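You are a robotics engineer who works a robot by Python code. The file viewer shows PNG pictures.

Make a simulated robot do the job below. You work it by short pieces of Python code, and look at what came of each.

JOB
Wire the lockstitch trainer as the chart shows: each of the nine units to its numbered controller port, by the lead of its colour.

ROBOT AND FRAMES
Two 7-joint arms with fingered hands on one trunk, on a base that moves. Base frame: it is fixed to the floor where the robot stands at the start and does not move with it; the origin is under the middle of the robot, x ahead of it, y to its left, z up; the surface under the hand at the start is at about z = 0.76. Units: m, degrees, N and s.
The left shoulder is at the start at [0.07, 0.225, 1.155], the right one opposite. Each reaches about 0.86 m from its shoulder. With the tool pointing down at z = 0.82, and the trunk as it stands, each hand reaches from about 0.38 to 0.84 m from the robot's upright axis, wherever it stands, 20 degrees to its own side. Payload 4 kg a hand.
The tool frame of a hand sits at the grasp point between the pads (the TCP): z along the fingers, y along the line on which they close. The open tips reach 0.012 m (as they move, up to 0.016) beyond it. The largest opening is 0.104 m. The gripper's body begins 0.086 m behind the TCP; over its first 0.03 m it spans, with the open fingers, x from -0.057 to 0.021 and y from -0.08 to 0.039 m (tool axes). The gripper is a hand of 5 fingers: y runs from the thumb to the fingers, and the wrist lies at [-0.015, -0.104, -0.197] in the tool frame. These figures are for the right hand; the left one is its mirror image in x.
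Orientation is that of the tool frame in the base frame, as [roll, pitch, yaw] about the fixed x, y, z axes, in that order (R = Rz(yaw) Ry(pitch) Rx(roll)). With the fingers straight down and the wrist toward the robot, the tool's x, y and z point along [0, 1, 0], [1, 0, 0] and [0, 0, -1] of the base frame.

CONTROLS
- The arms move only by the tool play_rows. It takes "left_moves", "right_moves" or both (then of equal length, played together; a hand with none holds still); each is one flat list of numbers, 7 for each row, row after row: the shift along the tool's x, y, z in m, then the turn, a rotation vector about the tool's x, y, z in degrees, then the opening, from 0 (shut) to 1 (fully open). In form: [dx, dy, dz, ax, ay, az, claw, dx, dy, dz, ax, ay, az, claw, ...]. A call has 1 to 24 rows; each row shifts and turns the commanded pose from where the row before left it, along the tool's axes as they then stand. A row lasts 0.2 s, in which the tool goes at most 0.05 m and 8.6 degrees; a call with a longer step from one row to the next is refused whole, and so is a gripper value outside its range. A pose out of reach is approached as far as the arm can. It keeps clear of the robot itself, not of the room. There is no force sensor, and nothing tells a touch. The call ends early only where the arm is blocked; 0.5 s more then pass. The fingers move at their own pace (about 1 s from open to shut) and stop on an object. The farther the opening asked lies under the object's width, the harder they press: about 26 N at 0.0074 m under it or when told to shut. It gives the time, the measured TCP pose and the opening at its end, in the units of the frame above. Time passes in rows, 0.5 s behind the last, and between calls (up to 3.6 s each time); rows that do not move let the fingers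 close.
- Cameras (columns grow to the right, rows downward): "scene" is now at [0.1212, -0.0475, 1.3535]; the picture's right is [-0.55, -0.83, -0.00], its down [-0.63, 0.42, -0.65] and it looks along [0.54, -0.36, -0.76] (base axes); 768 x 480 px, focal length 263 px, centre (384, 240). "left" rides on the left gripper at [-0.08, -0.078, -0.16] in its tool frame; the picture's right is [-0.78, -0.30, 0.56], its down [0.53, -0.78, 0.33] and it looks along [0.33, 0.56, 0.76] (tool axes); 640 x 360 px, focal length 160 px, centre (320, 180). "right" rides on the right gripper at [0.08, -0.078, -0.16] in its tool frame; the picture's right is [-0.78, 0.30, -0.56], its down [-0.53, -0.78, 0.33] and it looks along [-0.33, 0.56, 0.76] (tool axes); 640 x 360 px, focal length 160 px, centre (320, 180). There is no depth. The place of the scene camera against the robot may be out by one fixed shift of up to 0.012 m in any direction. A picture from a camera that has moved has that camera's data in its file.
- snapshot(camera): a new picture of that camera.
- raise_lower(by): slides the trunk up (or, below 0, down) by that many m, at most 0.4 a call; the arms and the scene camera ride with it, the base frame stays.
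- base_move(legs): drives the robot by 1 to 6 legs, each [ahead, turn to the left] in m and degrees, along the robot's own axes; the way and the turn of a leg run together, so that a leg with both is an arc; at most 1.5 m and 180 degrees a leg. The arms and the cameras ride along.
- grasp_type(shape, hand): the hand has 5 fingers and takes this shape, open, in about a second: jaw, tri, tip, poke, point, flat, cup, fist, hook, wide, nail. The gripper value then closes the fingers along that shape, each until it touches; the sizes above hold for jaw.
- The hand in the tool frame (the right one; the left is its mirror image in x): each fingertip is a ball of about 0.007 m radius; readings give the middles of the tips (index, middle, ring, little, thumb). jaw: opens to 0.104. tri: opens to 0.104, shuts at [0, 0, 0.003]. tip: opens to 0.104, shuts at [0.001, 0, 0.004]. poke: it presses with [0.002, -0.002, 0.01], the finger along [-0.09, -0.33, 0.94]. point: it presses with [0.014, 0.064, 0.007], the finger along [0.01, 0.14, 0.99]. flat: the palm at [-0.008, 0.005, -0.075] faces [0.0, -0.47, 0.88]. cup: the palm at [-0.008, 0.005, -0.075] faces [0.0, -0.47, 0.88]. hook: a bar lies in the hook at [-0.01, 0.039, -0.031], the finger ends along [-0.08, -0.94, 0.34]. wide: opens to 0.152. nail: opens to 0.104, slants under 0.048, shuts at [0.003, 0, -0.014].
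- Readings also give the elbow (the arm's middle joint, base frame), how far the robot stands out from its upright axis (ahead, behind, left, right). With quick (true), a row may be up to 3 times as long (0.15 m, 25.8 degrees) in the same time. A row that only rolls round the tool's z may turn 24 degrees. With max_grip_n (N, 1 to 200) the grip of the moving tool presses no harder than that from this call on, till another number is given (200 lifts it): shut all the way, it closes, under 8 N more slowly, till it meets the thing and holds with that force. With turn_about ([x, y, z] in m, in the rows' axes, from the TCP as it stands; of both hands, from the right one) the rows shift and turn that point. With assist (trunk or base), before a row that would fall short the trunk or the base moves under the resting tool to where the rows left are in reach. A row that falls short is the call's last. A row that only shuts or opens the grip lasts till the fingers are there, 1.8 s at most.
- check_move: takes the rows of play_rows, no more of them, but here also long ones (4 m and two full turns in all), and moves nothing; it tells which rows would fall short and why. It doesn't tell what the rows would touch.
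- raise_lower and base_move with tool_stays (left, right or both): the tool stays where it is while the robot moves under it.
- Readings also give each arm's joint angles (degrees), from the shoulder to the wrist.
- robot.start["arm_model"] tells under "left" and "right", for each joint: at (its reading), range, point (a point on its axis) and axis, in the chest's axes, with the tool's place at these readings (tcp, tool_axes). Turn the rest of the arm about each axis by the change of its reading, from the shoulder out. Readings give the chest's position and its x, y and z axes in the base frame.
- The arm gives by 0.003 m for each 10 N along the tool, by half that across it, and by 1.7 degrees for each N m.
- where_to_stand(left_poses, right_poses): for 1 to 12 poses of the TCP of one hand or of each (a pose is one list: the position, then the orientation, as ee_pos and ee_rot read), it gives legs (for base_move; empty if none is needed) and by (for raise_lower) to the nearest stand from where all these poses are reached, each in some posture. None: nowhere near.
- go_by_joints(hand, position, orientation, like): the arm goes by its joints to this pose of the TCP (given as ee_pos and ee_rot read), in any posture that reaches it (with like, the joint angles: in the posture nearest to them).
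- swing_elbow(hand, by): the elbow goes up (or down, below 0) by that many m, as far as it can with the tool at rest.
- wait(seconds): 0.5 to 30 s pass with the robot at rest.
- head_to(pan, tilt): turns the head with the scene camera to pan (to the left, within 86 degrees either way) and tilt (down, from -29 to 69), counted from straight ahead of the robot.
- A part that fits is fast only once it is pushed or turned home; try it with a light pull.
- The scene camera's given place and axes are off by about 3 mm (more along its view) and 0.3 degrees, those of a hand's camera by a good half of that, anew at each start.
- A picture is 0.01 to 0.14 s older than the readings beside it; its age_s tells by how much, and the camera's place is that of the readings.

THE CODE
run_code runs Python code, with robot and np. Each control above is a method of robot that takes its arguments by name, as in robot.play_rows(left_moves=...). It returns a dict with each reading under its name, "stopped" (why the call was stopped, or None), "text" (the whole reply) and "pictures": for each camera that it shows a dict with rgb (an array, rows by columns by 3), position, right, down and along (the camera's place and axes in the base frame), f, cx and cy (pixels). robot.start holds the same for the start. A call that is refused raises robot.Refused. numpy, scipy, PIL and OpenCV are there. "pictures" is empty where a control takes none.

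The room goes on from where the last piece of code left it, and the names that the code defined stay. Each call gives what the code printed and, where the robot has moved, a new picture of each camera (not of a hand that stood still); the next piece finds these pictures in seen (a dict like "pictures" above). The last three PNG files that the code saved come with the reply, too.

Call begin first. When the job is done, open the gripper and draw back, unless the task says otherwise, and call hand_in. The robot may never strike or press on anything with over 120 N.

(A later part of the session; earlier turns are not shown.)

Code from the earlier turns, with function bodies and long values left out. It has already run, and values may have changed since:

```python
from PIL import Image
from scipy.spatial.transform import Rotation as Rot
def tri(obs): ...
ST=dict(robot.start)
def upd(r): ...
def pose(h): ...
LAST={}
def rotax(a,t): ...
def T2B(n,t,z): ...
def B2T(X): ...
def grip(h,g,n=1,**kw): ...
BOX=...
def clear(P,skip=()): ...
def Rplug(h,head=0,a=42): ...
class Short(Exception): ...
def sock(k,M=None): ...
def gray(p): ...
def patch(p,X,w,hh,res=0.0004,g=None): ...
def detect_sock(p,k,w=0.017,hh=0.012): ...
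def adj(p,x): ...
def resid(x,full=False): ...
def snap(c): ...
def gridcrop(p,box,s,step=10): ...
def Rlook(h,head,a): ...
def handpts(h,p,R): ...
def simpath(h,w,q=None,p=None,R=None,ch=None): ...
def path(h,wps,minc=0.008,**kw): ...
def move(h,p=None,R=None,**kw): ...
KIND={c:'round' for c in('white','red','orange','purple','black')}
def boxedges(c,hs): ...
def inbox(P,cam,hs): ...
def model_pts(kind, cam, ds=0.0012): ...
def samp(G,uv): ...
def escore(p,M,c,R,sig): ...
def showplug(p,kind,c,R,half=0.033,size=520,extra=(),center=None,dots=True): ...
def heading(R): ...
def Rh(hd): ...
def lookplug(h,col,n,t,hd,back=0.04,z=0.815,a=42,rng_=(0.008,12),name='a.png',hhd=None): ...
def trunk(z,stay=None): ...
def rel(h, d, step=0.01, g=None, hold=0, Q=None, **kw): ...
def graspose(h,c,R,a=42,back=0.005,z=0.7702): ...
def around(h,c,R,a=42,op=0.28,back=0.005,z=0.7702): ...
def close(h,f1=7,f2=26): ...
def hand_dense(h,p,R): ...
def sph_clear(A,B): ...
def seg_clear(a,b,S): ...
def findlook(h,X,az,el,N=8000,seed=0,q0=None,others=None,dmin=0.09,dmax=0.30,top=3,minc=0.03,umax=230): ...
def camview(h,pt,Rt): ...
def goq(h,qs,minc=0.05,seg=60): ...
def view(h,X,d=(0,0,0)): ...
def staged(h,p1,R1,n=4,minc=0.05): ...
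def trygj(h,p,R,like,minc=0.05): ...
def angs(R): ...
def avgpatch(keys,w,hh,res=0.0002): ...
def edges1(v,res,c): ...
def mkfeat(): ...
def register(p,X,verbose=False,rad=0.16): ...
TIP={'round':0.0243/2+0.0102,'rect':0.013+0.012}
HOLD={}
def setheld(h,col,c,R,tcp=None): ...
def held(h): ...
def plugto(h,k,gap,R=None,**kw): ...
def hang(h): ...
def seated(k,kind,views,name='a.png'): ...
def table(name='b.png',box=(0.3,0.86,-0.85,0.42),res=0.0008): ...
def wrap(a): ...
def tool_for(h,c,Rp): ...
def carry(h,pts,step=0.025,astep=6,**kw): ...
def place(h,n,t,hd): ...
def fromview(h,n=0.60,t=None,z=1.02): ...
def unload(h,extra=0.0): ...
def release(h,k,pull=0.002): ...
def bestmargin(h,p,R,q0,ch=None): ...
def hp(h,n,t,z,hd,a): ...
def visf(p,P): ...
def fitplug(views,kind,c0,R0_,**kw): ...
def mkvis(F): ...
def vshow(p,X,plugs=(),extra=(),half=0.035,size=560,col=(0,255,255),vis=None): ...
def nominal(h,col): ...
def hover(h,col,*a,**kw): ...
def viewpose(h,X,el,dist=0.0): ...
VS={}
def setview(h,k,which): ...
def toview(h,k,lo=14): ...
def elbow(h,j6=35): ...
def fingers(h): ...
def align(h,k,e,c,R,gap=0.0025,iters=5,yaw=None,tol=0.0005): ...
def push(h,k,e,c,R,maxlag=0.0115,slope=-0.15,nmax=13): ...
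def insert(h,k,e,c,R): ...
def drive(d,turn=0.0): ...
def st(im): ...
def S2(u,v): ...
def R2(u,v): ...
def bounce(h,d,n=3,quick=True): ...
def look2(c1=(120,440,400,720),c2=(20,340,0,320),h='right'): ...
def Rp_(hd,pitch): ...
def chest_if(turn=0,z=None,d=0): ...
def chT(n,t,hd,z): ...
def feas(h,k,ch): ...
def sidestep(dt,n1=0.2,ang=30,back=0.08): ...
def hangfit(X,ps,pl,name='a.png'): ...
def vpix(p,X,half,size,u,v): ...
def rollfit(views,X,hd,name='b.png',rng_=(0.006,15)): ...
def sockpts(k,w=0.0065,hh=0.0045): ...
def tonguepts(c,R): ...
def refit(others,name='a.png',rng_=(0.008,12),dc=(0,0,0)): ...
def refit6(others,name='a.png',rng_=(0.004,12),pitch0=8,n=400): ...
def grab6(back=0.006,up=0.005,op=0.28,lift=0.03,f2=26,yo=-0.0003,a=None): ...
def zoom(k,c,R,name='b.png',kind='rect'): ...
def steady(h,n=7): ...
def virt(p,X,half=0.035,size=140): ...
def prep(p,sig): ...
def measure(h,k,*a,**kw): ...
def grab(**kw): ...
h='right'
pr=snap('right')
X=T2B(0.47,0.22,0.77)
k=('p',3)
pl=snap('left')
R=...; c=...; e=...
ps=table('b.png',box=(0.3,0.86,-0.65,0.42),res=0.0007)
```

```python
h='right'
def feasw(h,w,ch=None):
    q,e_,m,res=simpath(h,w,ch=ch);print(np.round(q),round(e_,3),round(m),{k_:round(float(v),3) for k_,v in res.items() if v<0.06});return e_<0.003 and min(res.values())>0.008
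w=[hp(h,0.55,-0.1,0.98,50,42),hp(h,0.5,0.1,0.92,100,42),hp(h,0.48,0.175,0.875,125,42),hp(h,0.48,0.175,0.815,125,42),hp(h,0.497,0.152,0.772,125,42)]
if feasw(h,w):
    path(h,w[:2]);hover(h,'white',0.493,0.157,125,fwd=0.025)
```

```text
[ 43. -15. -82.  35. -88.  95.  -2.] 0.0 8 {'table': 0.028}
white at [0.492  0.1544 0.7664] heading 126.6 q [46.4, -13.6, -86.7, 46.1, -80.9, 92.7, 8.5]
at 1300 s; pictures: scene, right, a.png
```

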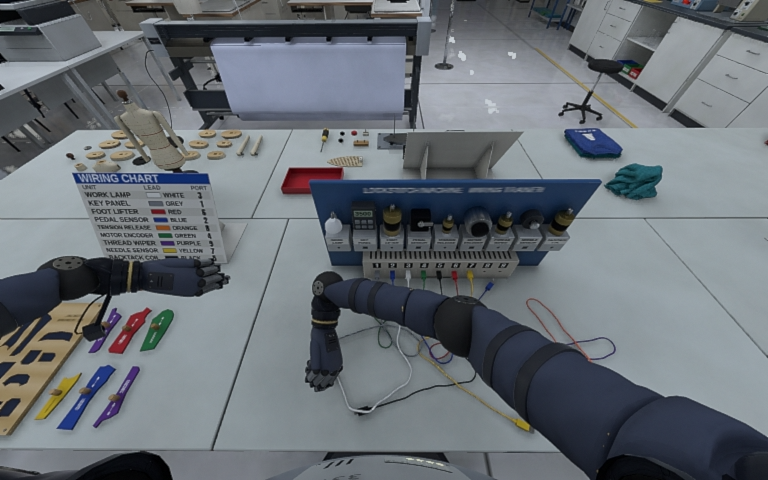

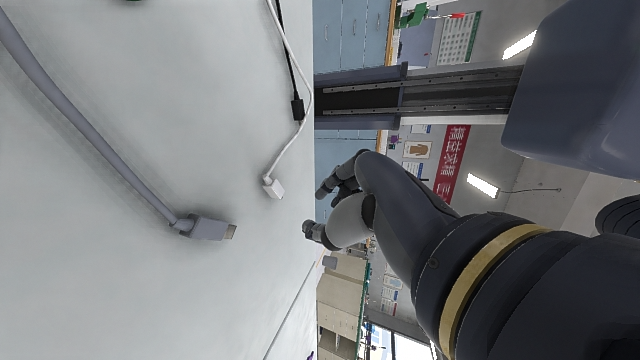

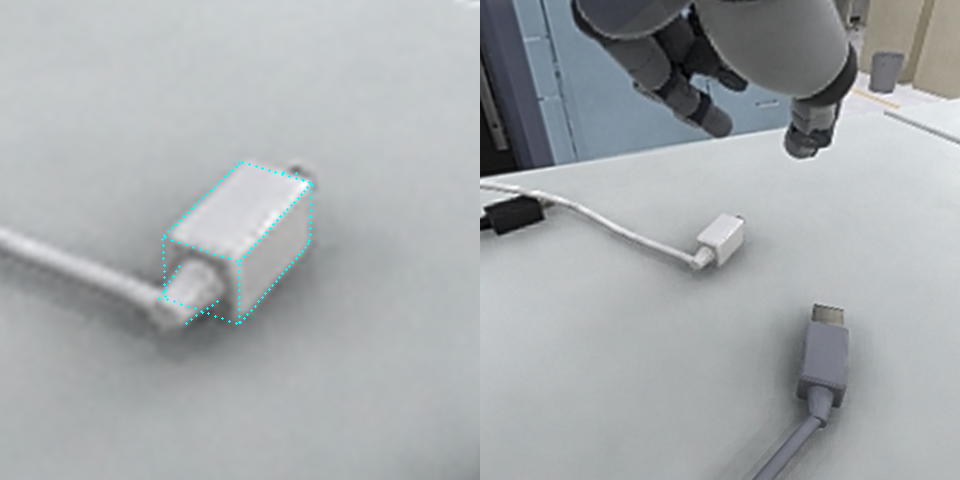

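```python
grab(back=0.007,f2=20)
carry(h,[(0.50,0.16,0.83,110),(0.54,0.17,0.86,60),(0.62,0.16,0.90,15),(0.67,0.141,0.925,0)],step=0.02,astep=5);elbow(h)
print(ST['right_joint angles'])
ps=snap('scene');pl=snap('left');pr=snap('right');X=T2B(0.79,0.141,0.99)
Image.fromarray(np.hstack([vshow(p,X,half=0.1,size=500) for p in(ps,pl,pr)])).save('b.png')
```

```text
around err mm [ 0.8 -0.3  7.3]
closed 0.0087 0.0065 [0.0034, 0.0036, 0.0022] [-0.0032, -0.0089, 0.0015]
UNSAFE right [  32.   10.  -68.  104. -162.   57.  154.] e 0.0539 m 2 {'table': 0.074, 'trainer': 0.082}
Traceback (most recent call last):
  File "code190", line 3, in <module>
    carry(h,[(0.50,0.16,0.83,110),(0.54,0.17,0.86,60),(0.62,0.16,0.90,15),(0.67,0.141,0.925,0)],step=0.02,astep=5);elbow(h)
    ~~~~~^^^^^^^^^^^^^^^^^^^^^^^^^^^^^^^^^^^^^^^^^^^^^^^^^^^^^^^^^^^^^^^^^^^^^^^^^^^^^^^^^^^^^^^^^^^^^^^^^^^^^^^^^
  File "code64", line 27, in carry
    return path(h,[tool_for(h,T2B(n,t,z),Rh(hd)) for n,t,z,hd in pts],step=step,astep=astep,**kw)
  File "code31", line 29, in path
    print('UNSAFE',h,np.round(q),'e %.4f m %.0f'%(e,m),{k:round(float(v),3) for k,v in res.items() if v<0.1});raise Short()
                                                                                                              ^^^^^^^^^^^^^
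Short
at 1306 s; pictures: scene, right, a.png
```

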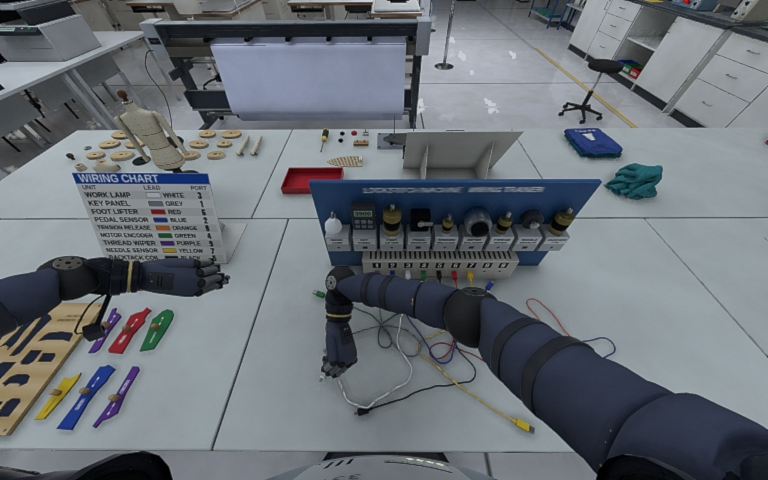

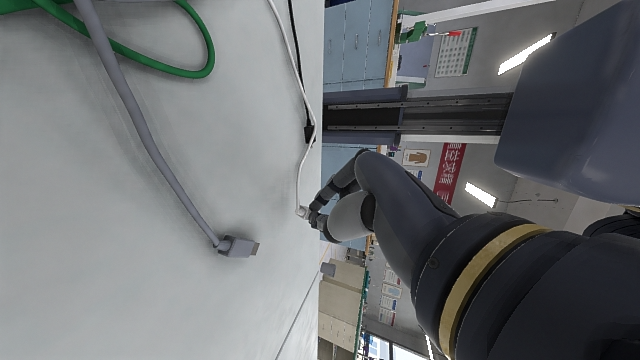

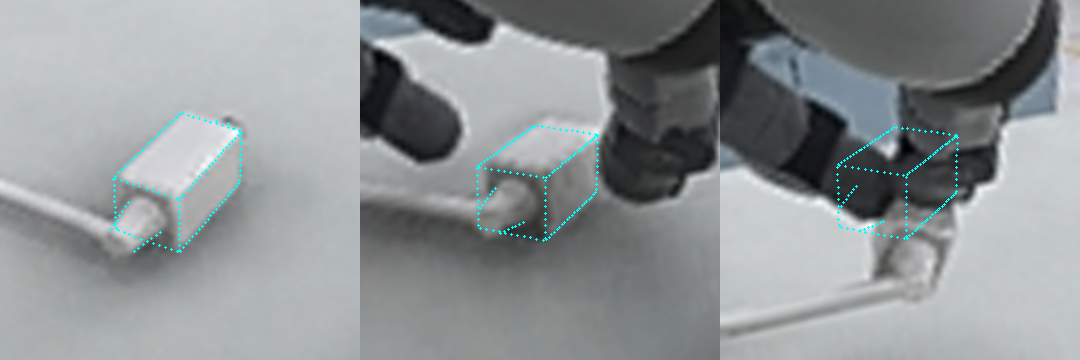

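```python
HOLD.pop(h,None);grip(h,0.28,n=2);rel(h,[0,0,0.02],step=0.01)
for z in(1.15,1.2,1.25): print(z,[float(x) if isinstance(x,np.floating) else x for x in feas('right',('u',1),chT(0.205,0.012,0,z))])
for z in(1.2,1.25): print(z,[float(x) if isinstance(x,np.floating) else x for x in feas('right',('u',1),chT(0.205,0.10,0,z))])
trunk(1.22,'both');print(ST['right_joint angles'],ST['left_joint angles'])
hover(h,'white',0.492,0.1544,126,fwd=0.025,via=False,rng_=(0.012,25))
```

```text
1.15 [0.0, 13, [50, 4, -56, 100, -151, 70, 146], '|', 0.0, 45, '|', 0.0, 18]
1.2 [0.0, 10, [44, 5, -57, 98, -154, 64, 143], '|', 0.0, 48, '|', 0.0, 34]
1.25 [0.0, 6, [39, 5, -57, 94, -158, 58, 141], '|', 0.0, 43, '|', 0.0, 36]
1.2 [0.0, 18, [41, 18, -52, 108, -146, 63, 139], '|', 0.0, 43, '|', 0.0, 32]
1.25 [0.0, 14, [36, 18, -53, 104, -150, 57, 136], '|', 0.0, 48, '|', 0.0, 33]
[55.3, -4.0, -85.4, 66.8, -72.5, 96.4, 19.7] [-6.0, 104.6, -24.1, 104.4, -9.3, 42.9, 18.9]
white at [0.4922 0.165  0.7664] heading 143.1 q [55.6, -7.9, -90.2, 64.4, -70.8, 91.6, 20.3]
at 1311 s; pictures: scene, right, a.png
```

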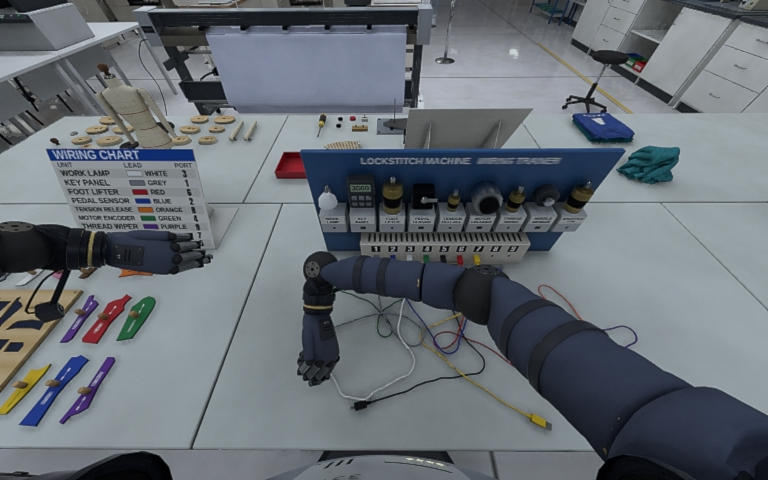

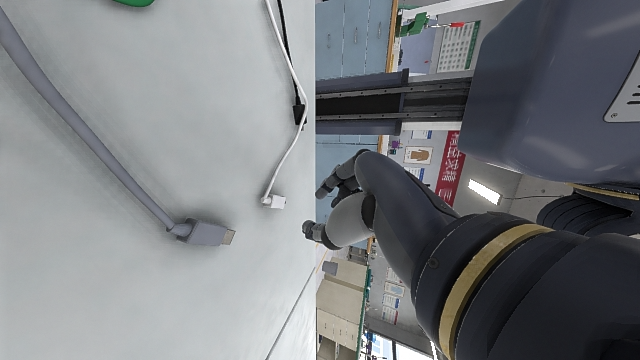

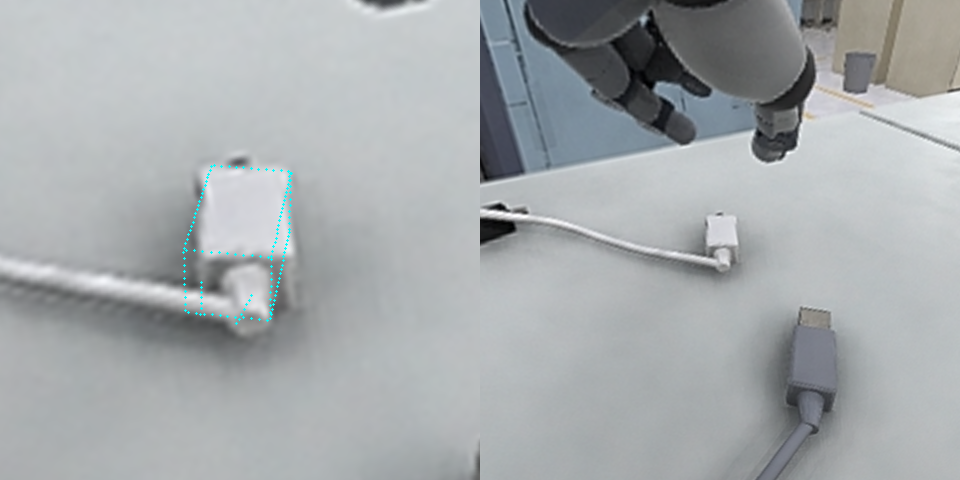

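```python
def grabx(hh=None,a=None,back=0.007,z=0.7715,op=0.28,lift=0.03,f2=20,yo=-0.0003,pitch=0):
    h,col,c,Rp,rev,a0,pic=LAST['hov'];a=a0 if a is None else a;hd=heading(Rp);hh=hd if hh is None else hh
    Rt=Rplug(h,hh,a-pitch);p=np.r_[(c-Rh(hd)[:,0]*back)[:2],z]+Rt[:,1]*yo
    move(h,p+[0,0,0.03],Rt,g=op,step=0.02)
    e=p+[0,0,0.03]-pose(h)[0];rel(h,e*0.6+[0,0,-0.022],step=0.012)
    e=p+[0,0,0.008]-pose(h)[0];rel(h,e*0.5+[0,0,-0.008],step=0.004)
    e=pose(h)[0]-p;print('around err mm',np.round(B2T(e)*1000,1),ST[h+'_joint angles'])
    if np.linalg.norm(e)>0.003: raise Short()
    p0=snap(h);close(h,f2=f2)
    Rq=Rh(hh)@Rot.from_euler('y',pitch,degrees=True).as_matrix();cq=np.r_[(p+Rh(hh)[:,0]*back)[:2],c[2]];setheld(h,col,cq,Rq,(p,Rt))
    rel(h,[0,0,lift],step=0.008);p1=snap(h);c1,R1=held(h);print('w',ST[h+'_grip_width'])
    Image.fromarray(np.hstack([vshow(pic,c,[(KIND[col],c,Rp)],size=400),vshow(p0,c,[(KIND[col],c,Rp)],size=400),vshow(p1,c1,[(KIND[col],c1,R1)],size=400)])).save('a.png')
h_,col,c,Rp,rev,a,pic=LAST['hov'];LAST['hov']=(h_,col,c,Rh(155),rev,a,pic)
refit([],name='b.png',rng_=(0.005,12))
c,Rp=LAST['hov'][2:4];n_,t_,_=B2T(c)
for hd in(130,140,150): feasw(h,[hp(h,n_,t_,0.80,hd,42),hp(h,n_,t_,0.77,hd,42)])
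```

```text
white at [0.4925 0.1659 0.7664] heading 154.0
[ 54. -12. -93.  51. -73.  95.   8.] 0.0 11 {'table': 0.026}
[ 55. -19. -95.  41. -74. 102.  -2.] 0.0 4 {'table': 0.026}
[ 54. -21. -96.  31. -80. 108. -12.] 0.051 2 {'table': 0.026}
at 1311 s; pictures: b.png
```

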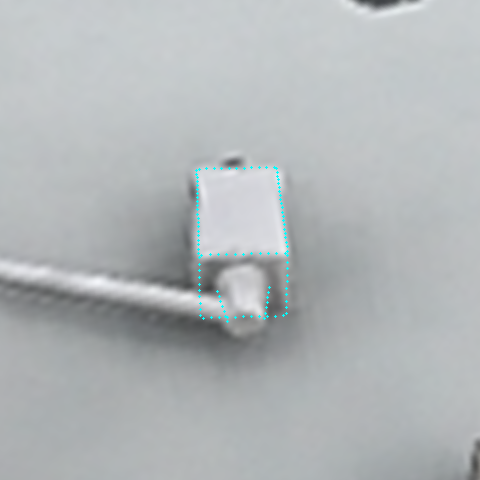

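```python
path(h,[hp(h,0.49,0.15,0.92,120,42),hp(h,0.55,-0.02,0.97,70,42)])
move('left',T2B(0.60,0.36,0.97))
sidestep(0.10,n1=0.2,ang=25,back=0.05)
print(B2T(pose('right')[0]),B2T(pose('left')[0]))
for hd in(135,145,154): feasw(h,[hp(h,0.5,0.15,0.9,110,42),hp(h,n_,t_,0.80,hd,42),hp(h,n_,t_,0.77,hd,42)])
```

```text
0.1524373764835882 0.11189194006183283 0.17363044939924777
(array([0.1984, 0.1123]), np.float64(0.2353342359035686))
[0.5485 0.0816 0.9704] [0.5994 0.4618 0.969 ]
[ 54.   4. -92.  69. -75.  98.   7.] 0.0 16 {'table': 0.026}
[ 55.  -1. -94.  64. -77. 103.  -1.] 0.0 10 {'table': 0.026}
[ 56.  -5. -97.  60. -79. 108.  -7.] 0.0 6 {'table': 0.026}
at 1324 s; pictures: scene, right, left
```

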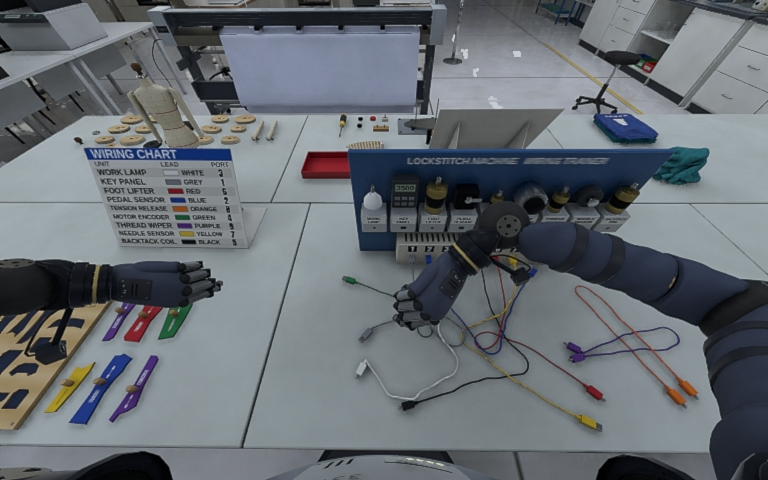

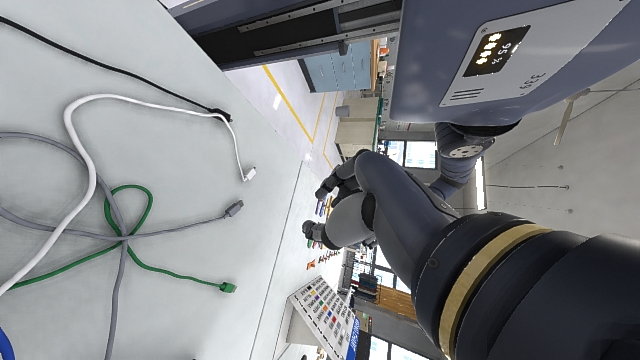

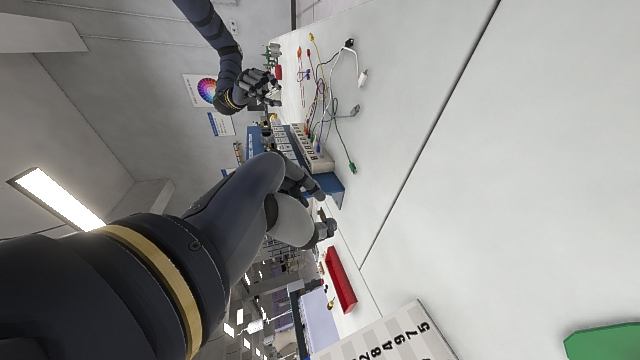

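```python
move(h,*hp(h,0.5,0.16,0.9,115,42))
hover(h,'white',0.4925,0.1659,148,fwd=0.025,rng_=(0.006,14))
Image.open('a.png').save('b.png')
grabx(hh=min(heading(LAST['hov'][3]),148))
```

```text
white at [0.4934 0.1653 0.7664] heading 153.1 q [61.7, -1.4, -99.2, 72.8, -68.0, 100.8, 5.6]
around err mm [-0.4 -0.4 -0.1] [58.5, -2.0, -99.0, 62.3, -72.9, 103.1, -3.8]
closed 0.0074 0.0066 [0.0013, 0.0126, 0.0049] [-0.0001, -0.0111, 0.003]
w 0.0065
at 1334 s; pictures: scene, right, b.png, a.png
```

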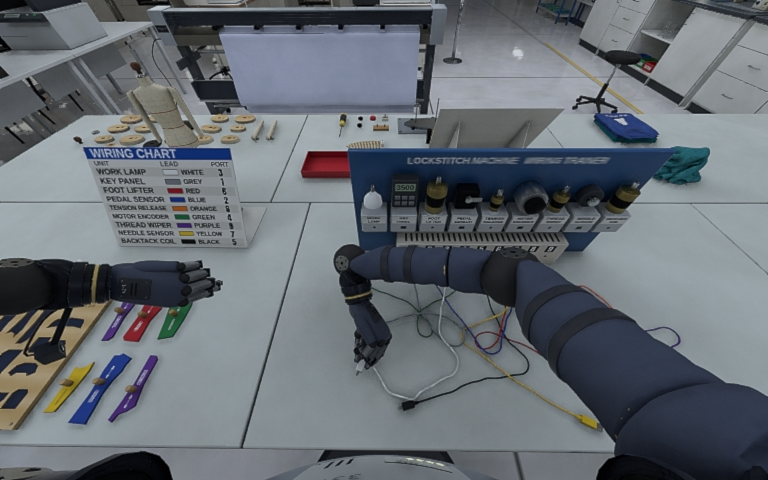

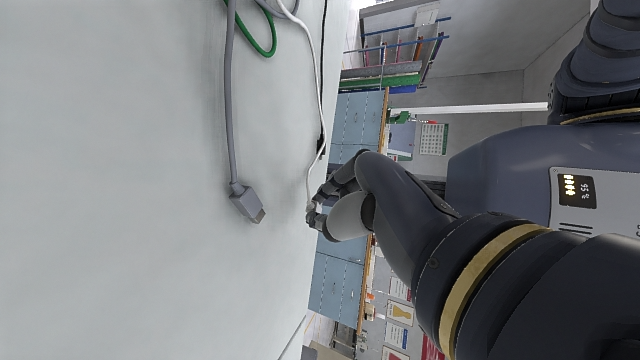

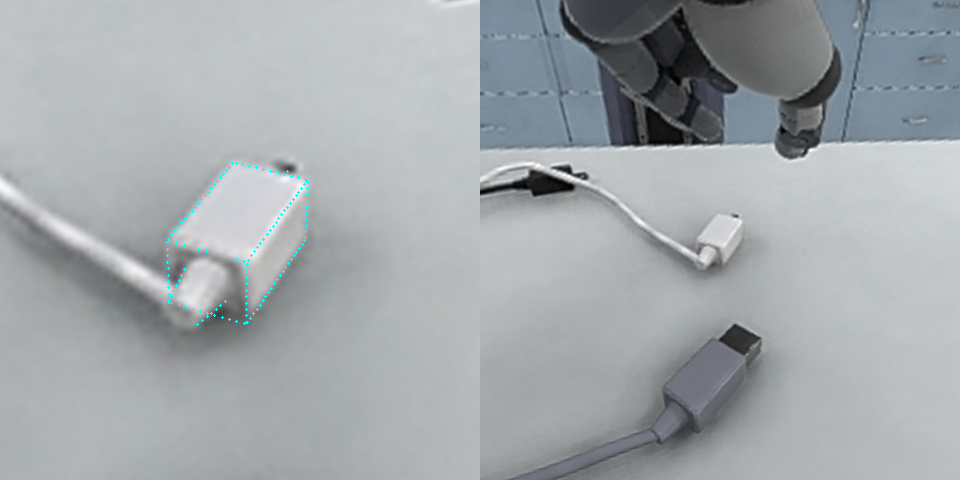

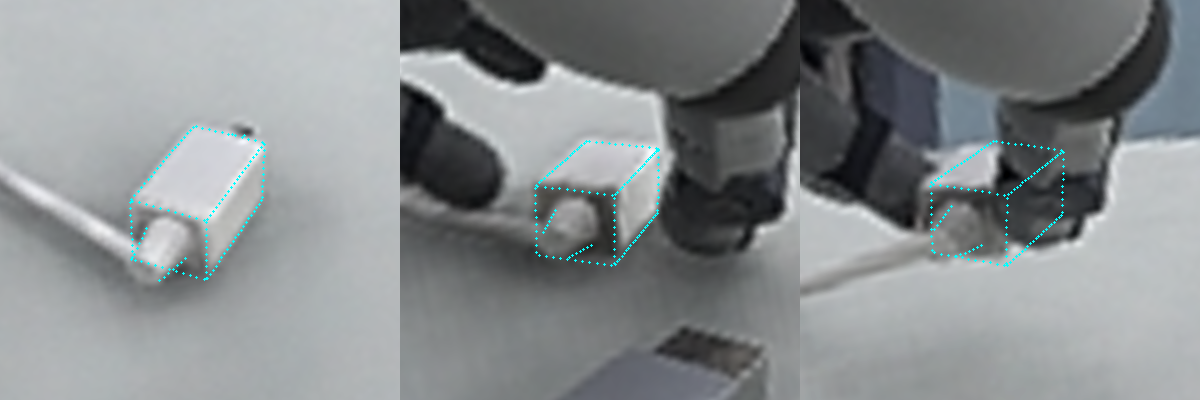

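```python
carry(h,[(0.50,0.17,0.83,120),(0.55,0.17,0.86,60),(0.62,0.16,0.90,20),(0.68,0.141,0.925,0)],step=0.02,astep=5);elbow(h)
print(ST['right_joint angles'])
ps=snap('scene');pl=snap('left');pr=snap('right');X=T2B(0.79,0.141,0.99)
Image.fromarray(np.hstack([vshow(p,X,half=0.1,size=500) for p in(ps,pl,pr)])).save('b.png')
```

```text
[38.4, 27.3, -62.2, 122.4, -155.3, 62.8, 153.8]
at 1341 s; pictures: scene, right, b.png
```

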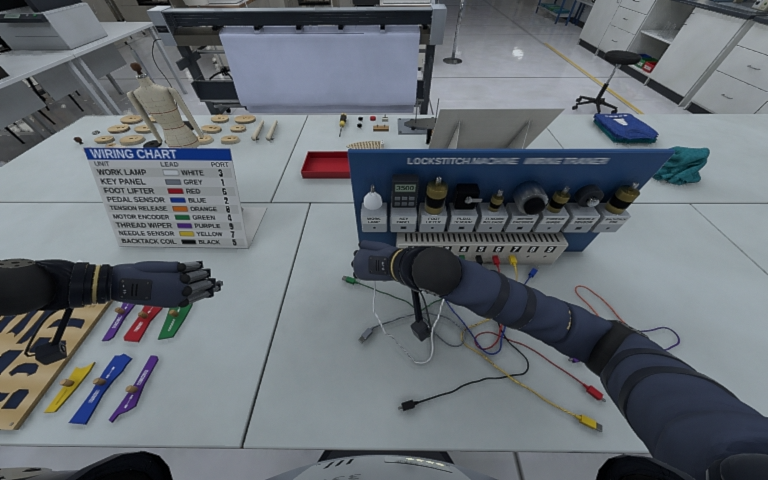

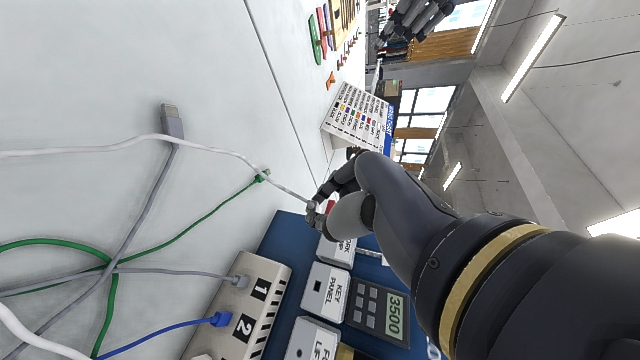

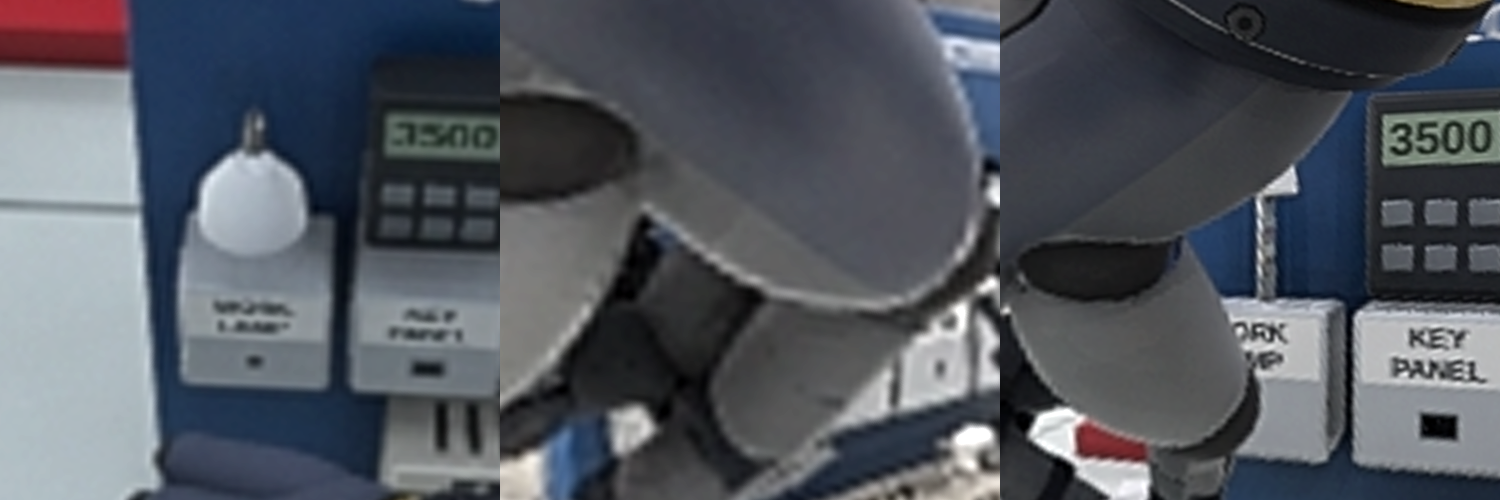

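```python
k=('u',1);VS['lo']=(14,0);VS['hi']=(44,0.045)
pv,Rv=viewpose('left',sock(k)+T2B(-0.013,0,0),14,0)
w=[(pv+T2B(-0.03,0.12,0.0),Rv)]
q,e_,m,res=simpath('left',w);print(ST['left_joint angles'],np.round(q),e_,m)
path('left',w);print(ST['left_joint angles'])
ps=snap('scene');pl=snap('left')
Image.fromarray(np.hstack([vshow(p,X,half=0.1,size=600) for p in(ps,pl)])).save('b.png')
```

```text
[6.7, 110.0, -43.5, 118.8, -1.0, 34.0, 7.8] [ 32.  64. -46.  97.   1.  66. -33.] 9.414240884983103e-05 25.72054202182092
[31.8, 63.8, -44.8, 96.7, 0.2, 66.3, -32.2]
at 1344 s; pictures: scene, left, b.png
```

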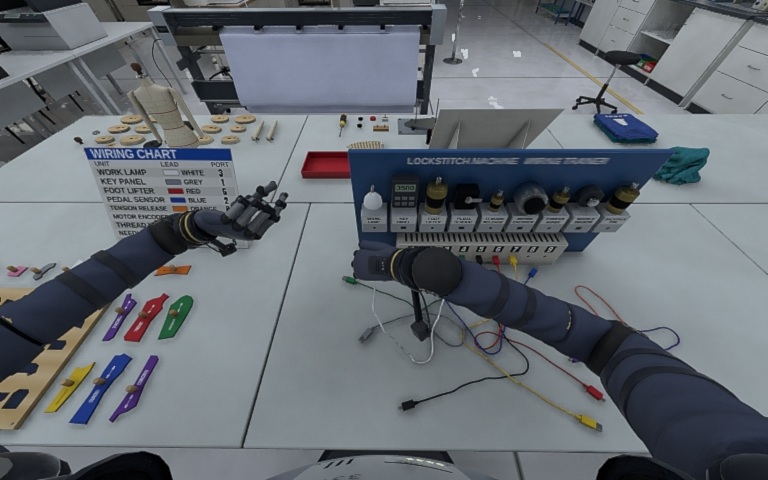

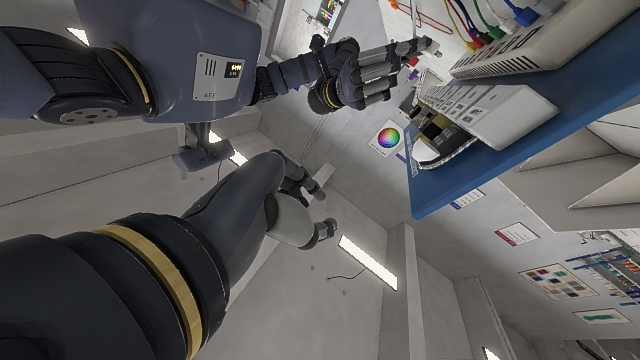

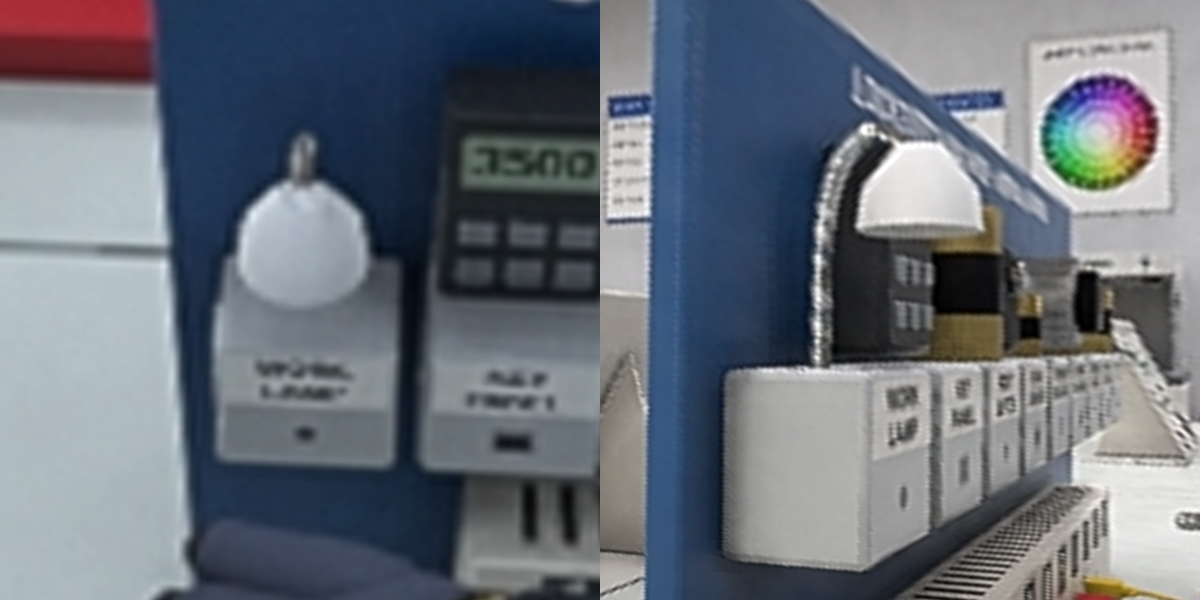

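```python
Xl,e_=tri([vpix(ps,X,0.1,600,303,240),vpix(pl,X,0.1,600,320,200)]);print(B2T(Xl),e_)
BOX['lamp']=([0.76,0.118,1.008],[0.81,0.165,1.05])
col,cH,RH=HOLD[h];cc=sock(k)-T2B(-0.01+TIP['round'],0,0);Rt=Rh(0)@RH.T
Hd=hand_dense(h,cc-Rt@cH,Rt);print({k_:round(float(v),3) for k_,v in clear(Hd).items() if v<0.05})
plugto(h,k,0.012,step=0.012,minc=0.002)
setview('left',k,'lo')
e,c,R=measure(h,k,name='a.png',both=True,verbose=True);print(ST['right_grip_width'],ST['right_fingertips'][0],ST['right_fingertips'][4])
```

```text
[0.7832 0.1397 1.0232] [[-0.0, -0.2], [0.0, -0.2]]
{'trainer': 0.004, 'lamp': -0.008}
reg n 47 med|r| 0.25 shift mm [ 0.6  0.6 -0.1] rot [-0.1  0.2  0.3]
reg n 49 med|r| 0.15 shift mm [0.1 0.1 0.1] rot [-0.  -0.   0.1]
reg n 102 med|r| 0.09 shift mm [ 0.6  1.3 -0.2] rot [-0.6  0.2 -0.5]
white ('u', 1) tip [-10.6   5.5  -0.7] ypr [ 5.7  0.6 -5.1] hand [ 0.2 -0.4 -0.1] tool [-1.3  1.2  9.8] j6 55.9
0.0065 [0.0013, 0.0126, 0.0049] [-0.0001, -0.0111, 0.003]
at 1349 s; pictures: scene, right, left, a.png
```

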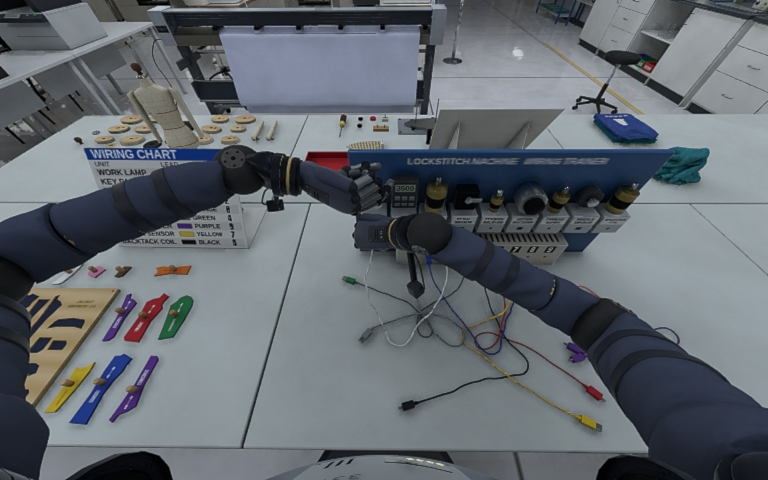

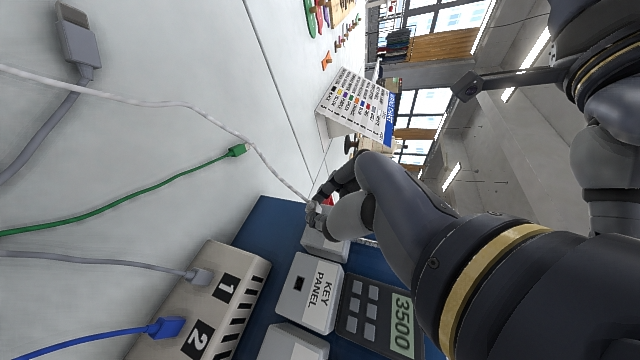

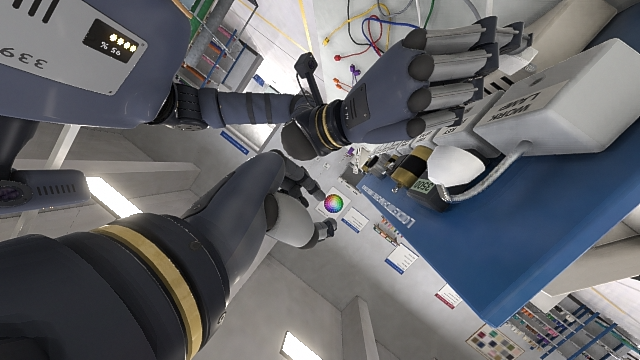

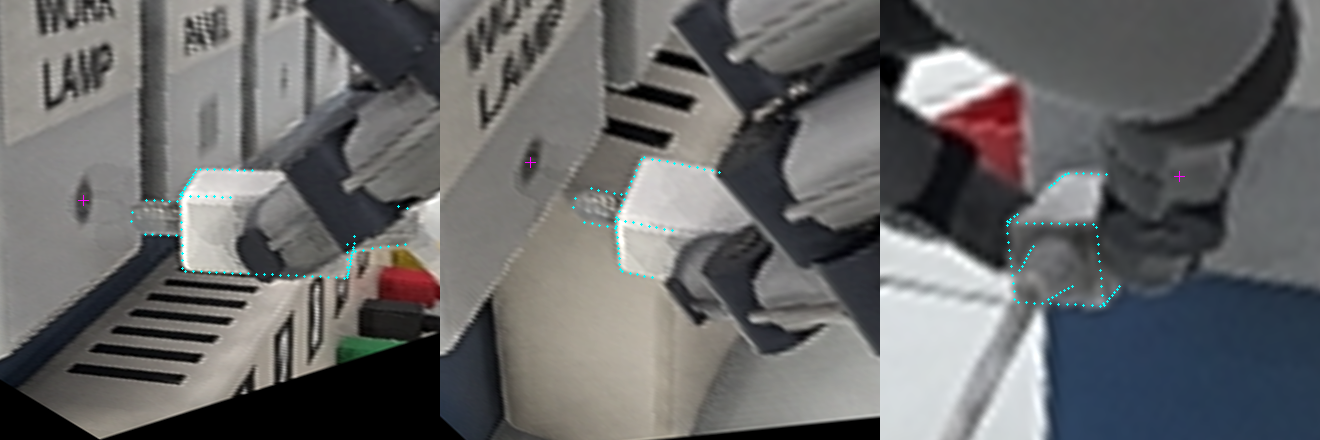

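```python
V=LAST['m'][0];Xq=T2B(0.75,0.141,0.99)
th=np.linspace(0,2*np.pi,16);rim=[T2B(0.783+0.021*np.cos(x)-0.021,0.14+0.021*np.sin(x),1.013) for x in th]
Hd=hand_dense(h,*pose(h));near=[x[:3] for x in Hd if B2T(x[:3])[2]>0.97 and B2T(x[:3])[0]>0.70]
Image.fromarray(np.hstack([vshow(p,Xq,extra=rim,half=0.07,size=700) for p in V[:2]])).save('b.png')
print([(np.round(B2T(x[:3]),3).tolist(),x[3]) for x in Hd if B2T(x[:3])[2]>0.97 and B2T(x[:3])[0]>0.70]);print(np.round(B2T(V[0]['position']),3))
```

```text
[([0.736, 0.168, 0.995], np.float64(0.022))]
[0.711 0.328 0.974]
at 1349 s; pictures: b.png
```

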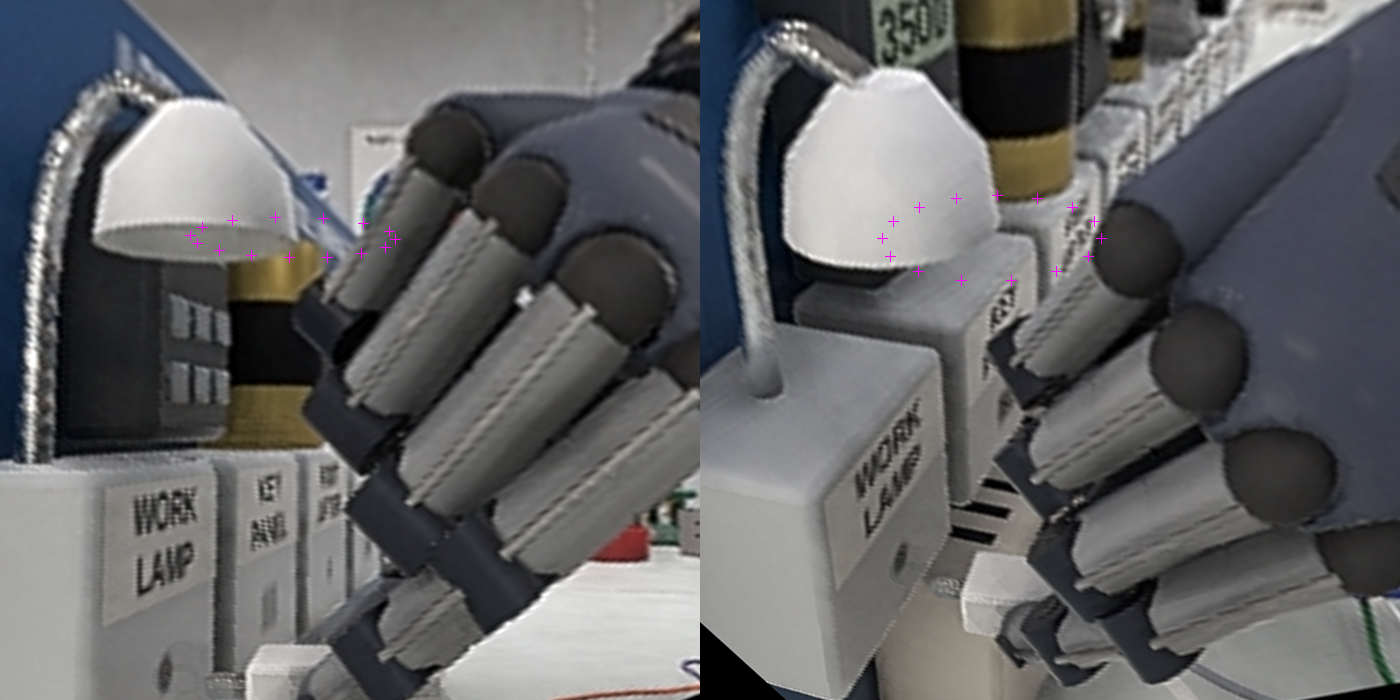

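```python
P_=[]
for a_,b_ in[((450,145),(440,250)),((325,310),(322,358))]:
    Y,e_=tri([vpix(V[0],Xq,0.07,700,*a_),vpix(V[1],Xq,0.07,700,*b_)]);P_.append(B2T(Y));print(np.round(B2T(Y),4),e_)
rimT=np.array([[0.783+0.021*np.cos(x),0.14+0.021*np.sin(x),z] for x in np.linspace(0,6.28,60) for z in(1.013,1.02,1.028)])
seg=P_[0]+(P_[1]-P_[0])*np.linspace(0,1,20)[:,None]+[0.021+0.002,-0.005,0]
print('axis distance',np.linalg.norm(seg[:,None]-rimT[None],axis=2).min())
```

```text
[0.7276 0.163  1.024 ] [[0.1, 0.1], [-0.1, -0.1]]
[0.7511 0.1558 0.9962] [[-0.4, -0.4], [0.5, 0.4]]
axis distance 0.005096404124694232
at 1349 s; pictures: none, as the robot has not moved
```

```python
def rollabout(h,deg):
    c,R=held(h);Q=rotax(T2B(1,0,0),np.radians(deg));pt=pose(h)[0];rel(h,c+Q@(pt-c)-pt,step=0.004,Q=Q)
rollabout(h,-6)
e,c,R=measure(h,k,name='a.png',both=True)
e,c,R=align(h,k,e,c,R,gap=0.003,iters=4)
zoom(k,c,R,'c.png',kind='round')
V=LAST['m'][0];rim=[T2B(0.783+0.021*np.cos(x)-0.013,0.14+0.021*np.sin(x),1.013) for x in th]
Image.fromarray(np.hstack([vshow(p,Xq,extra=rim,half=0.07,size=600) for p in V[:2]])).save('b.png')
```

```text
white ('u', 1) tip [-9.9  5.6 -1. ] ypr [  6.1   0.3 -11.7] hand [ 0.1 -0.4 -5.8] tool [-2.4  1.9  9.5] j6 61.9
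view too close 0.008061090470971498
Traceback (most recent call last):
  File "code95", line 21, in align
    e,c,R=measure(h,k,name='a.png',both=True)
          ~~~~~~~^^^^^^^^^^^^^^^^^^^^^^^^^^^^
  File "code149", line 23, in measure
    try: r=_measure0(h,k,*a,**kw)
           ~~~~~~~~~^^^^^^^^^^^^^
  File "code94", line 20, in measure
    setview(o,k,'lo' if VS['at']=='hi' else 'hi');V.append(register(snap(o),S_,verbose))
    ~~~~~~~^^^^^^^^^^^^^^^^^^^^^^^^^^^^^^^^^^^^^^
  File "code94", line 10, in setview
    if oc<0.012: print('view too close',oc);raise Short()
                                            ^^^^^^^^^^^^^
Short
at 1352 s; pictures: scene, right, left, a.png
```

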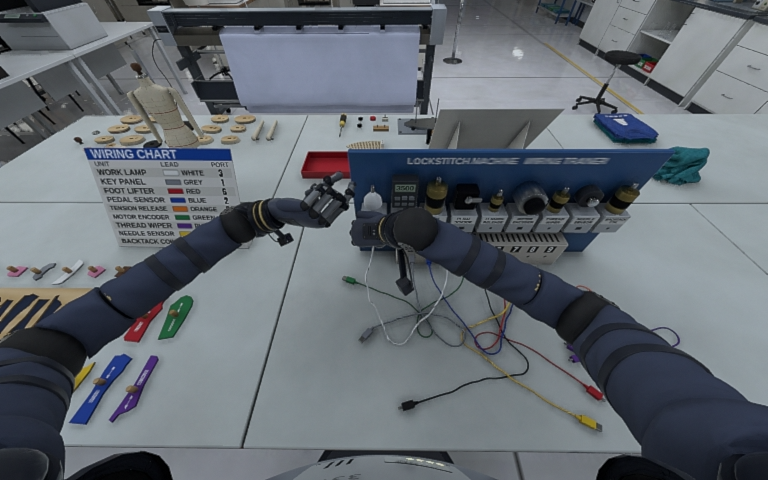

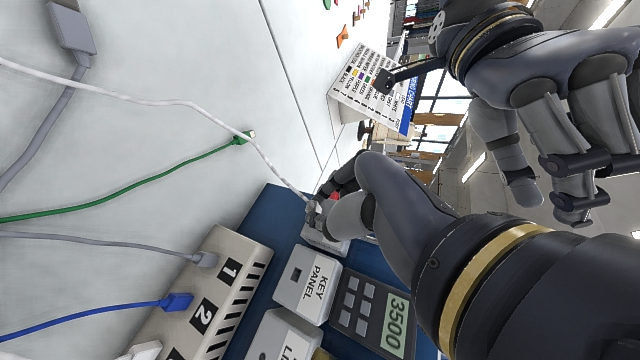

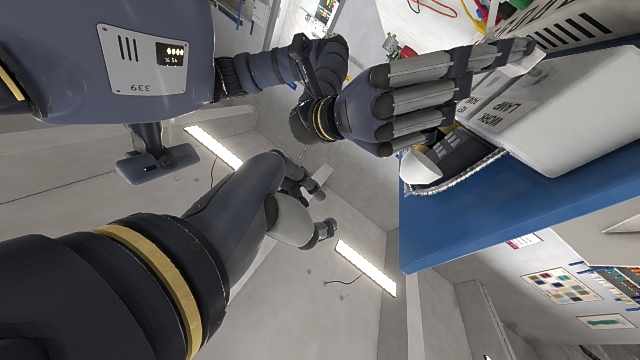

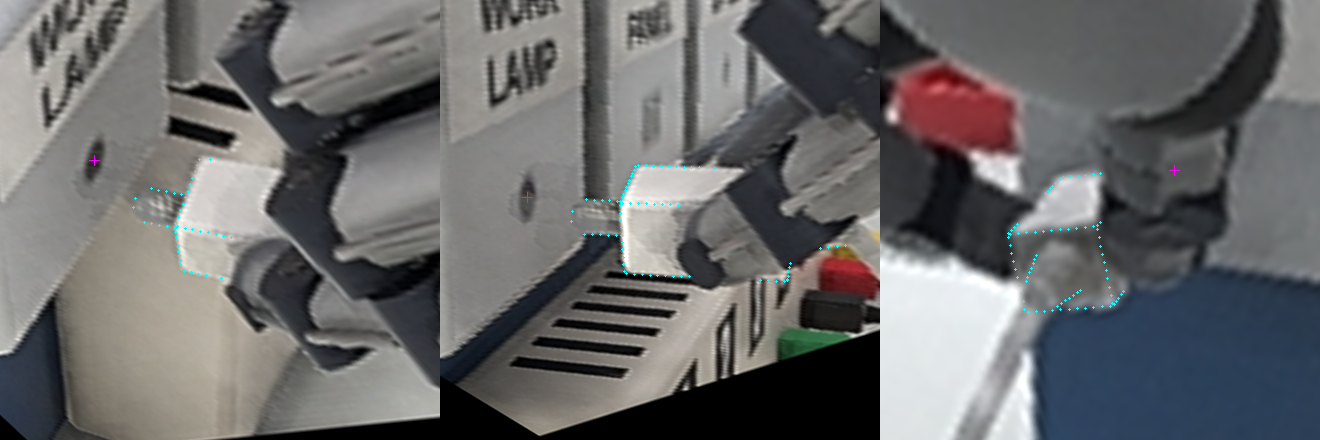

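```python
VS['hi']=(42,0.065)
e,c,R=measure(h,k,name='a.png',both=True)
e,c,R=align(h,k,e,c,R,gap=0.003,iters=3)
zoom(k,c,R,'c.png',kind='round')
V=LAST['m'][0];rim=[T2B(0.783+0.021*np.cos(x)-0.013,0.14+0.021*np.sin(x),1.013) for x in th]
Image.fromarray(np.hstack([vshow(p,Xq,extra=rim,half=0.07,size=600) for p in V[:2]])).save('b.png')
```

```text
white ('u', 1) tip [-3.1  0.4 -1.4] ypr [  1.5   0.4 -10.2] hand [-4.6 -0.3 -5.9] tool [-0.7  1.4 10.1] j6 64.6
white ('u', 1) tip [-2.8 -1.2  0.2] ypr [ 0.9  0.2 -9.4] hand [-5.5 -0.7 -5.8] tool [-1.9  2.   9.3] j6 64.9
white ('u', 1) tip [-3.6 -0.9  0.9] ypr [ 1.1  0.6 -9.2] hand [-5.5 -0.7 -5.8] tool [-1.9  1.5  9.3] j6 65.1
white ('u', 1) tip [-2.8 -0.3 -0.4] ypr [ 0.4  1.  -8.6] hand [-5.5 -0.7 -5.8] tool [-2.2  0.6  9.5] j6 64.9
at 1360 s; pictures: scene, a.png, c.png, b.png
```

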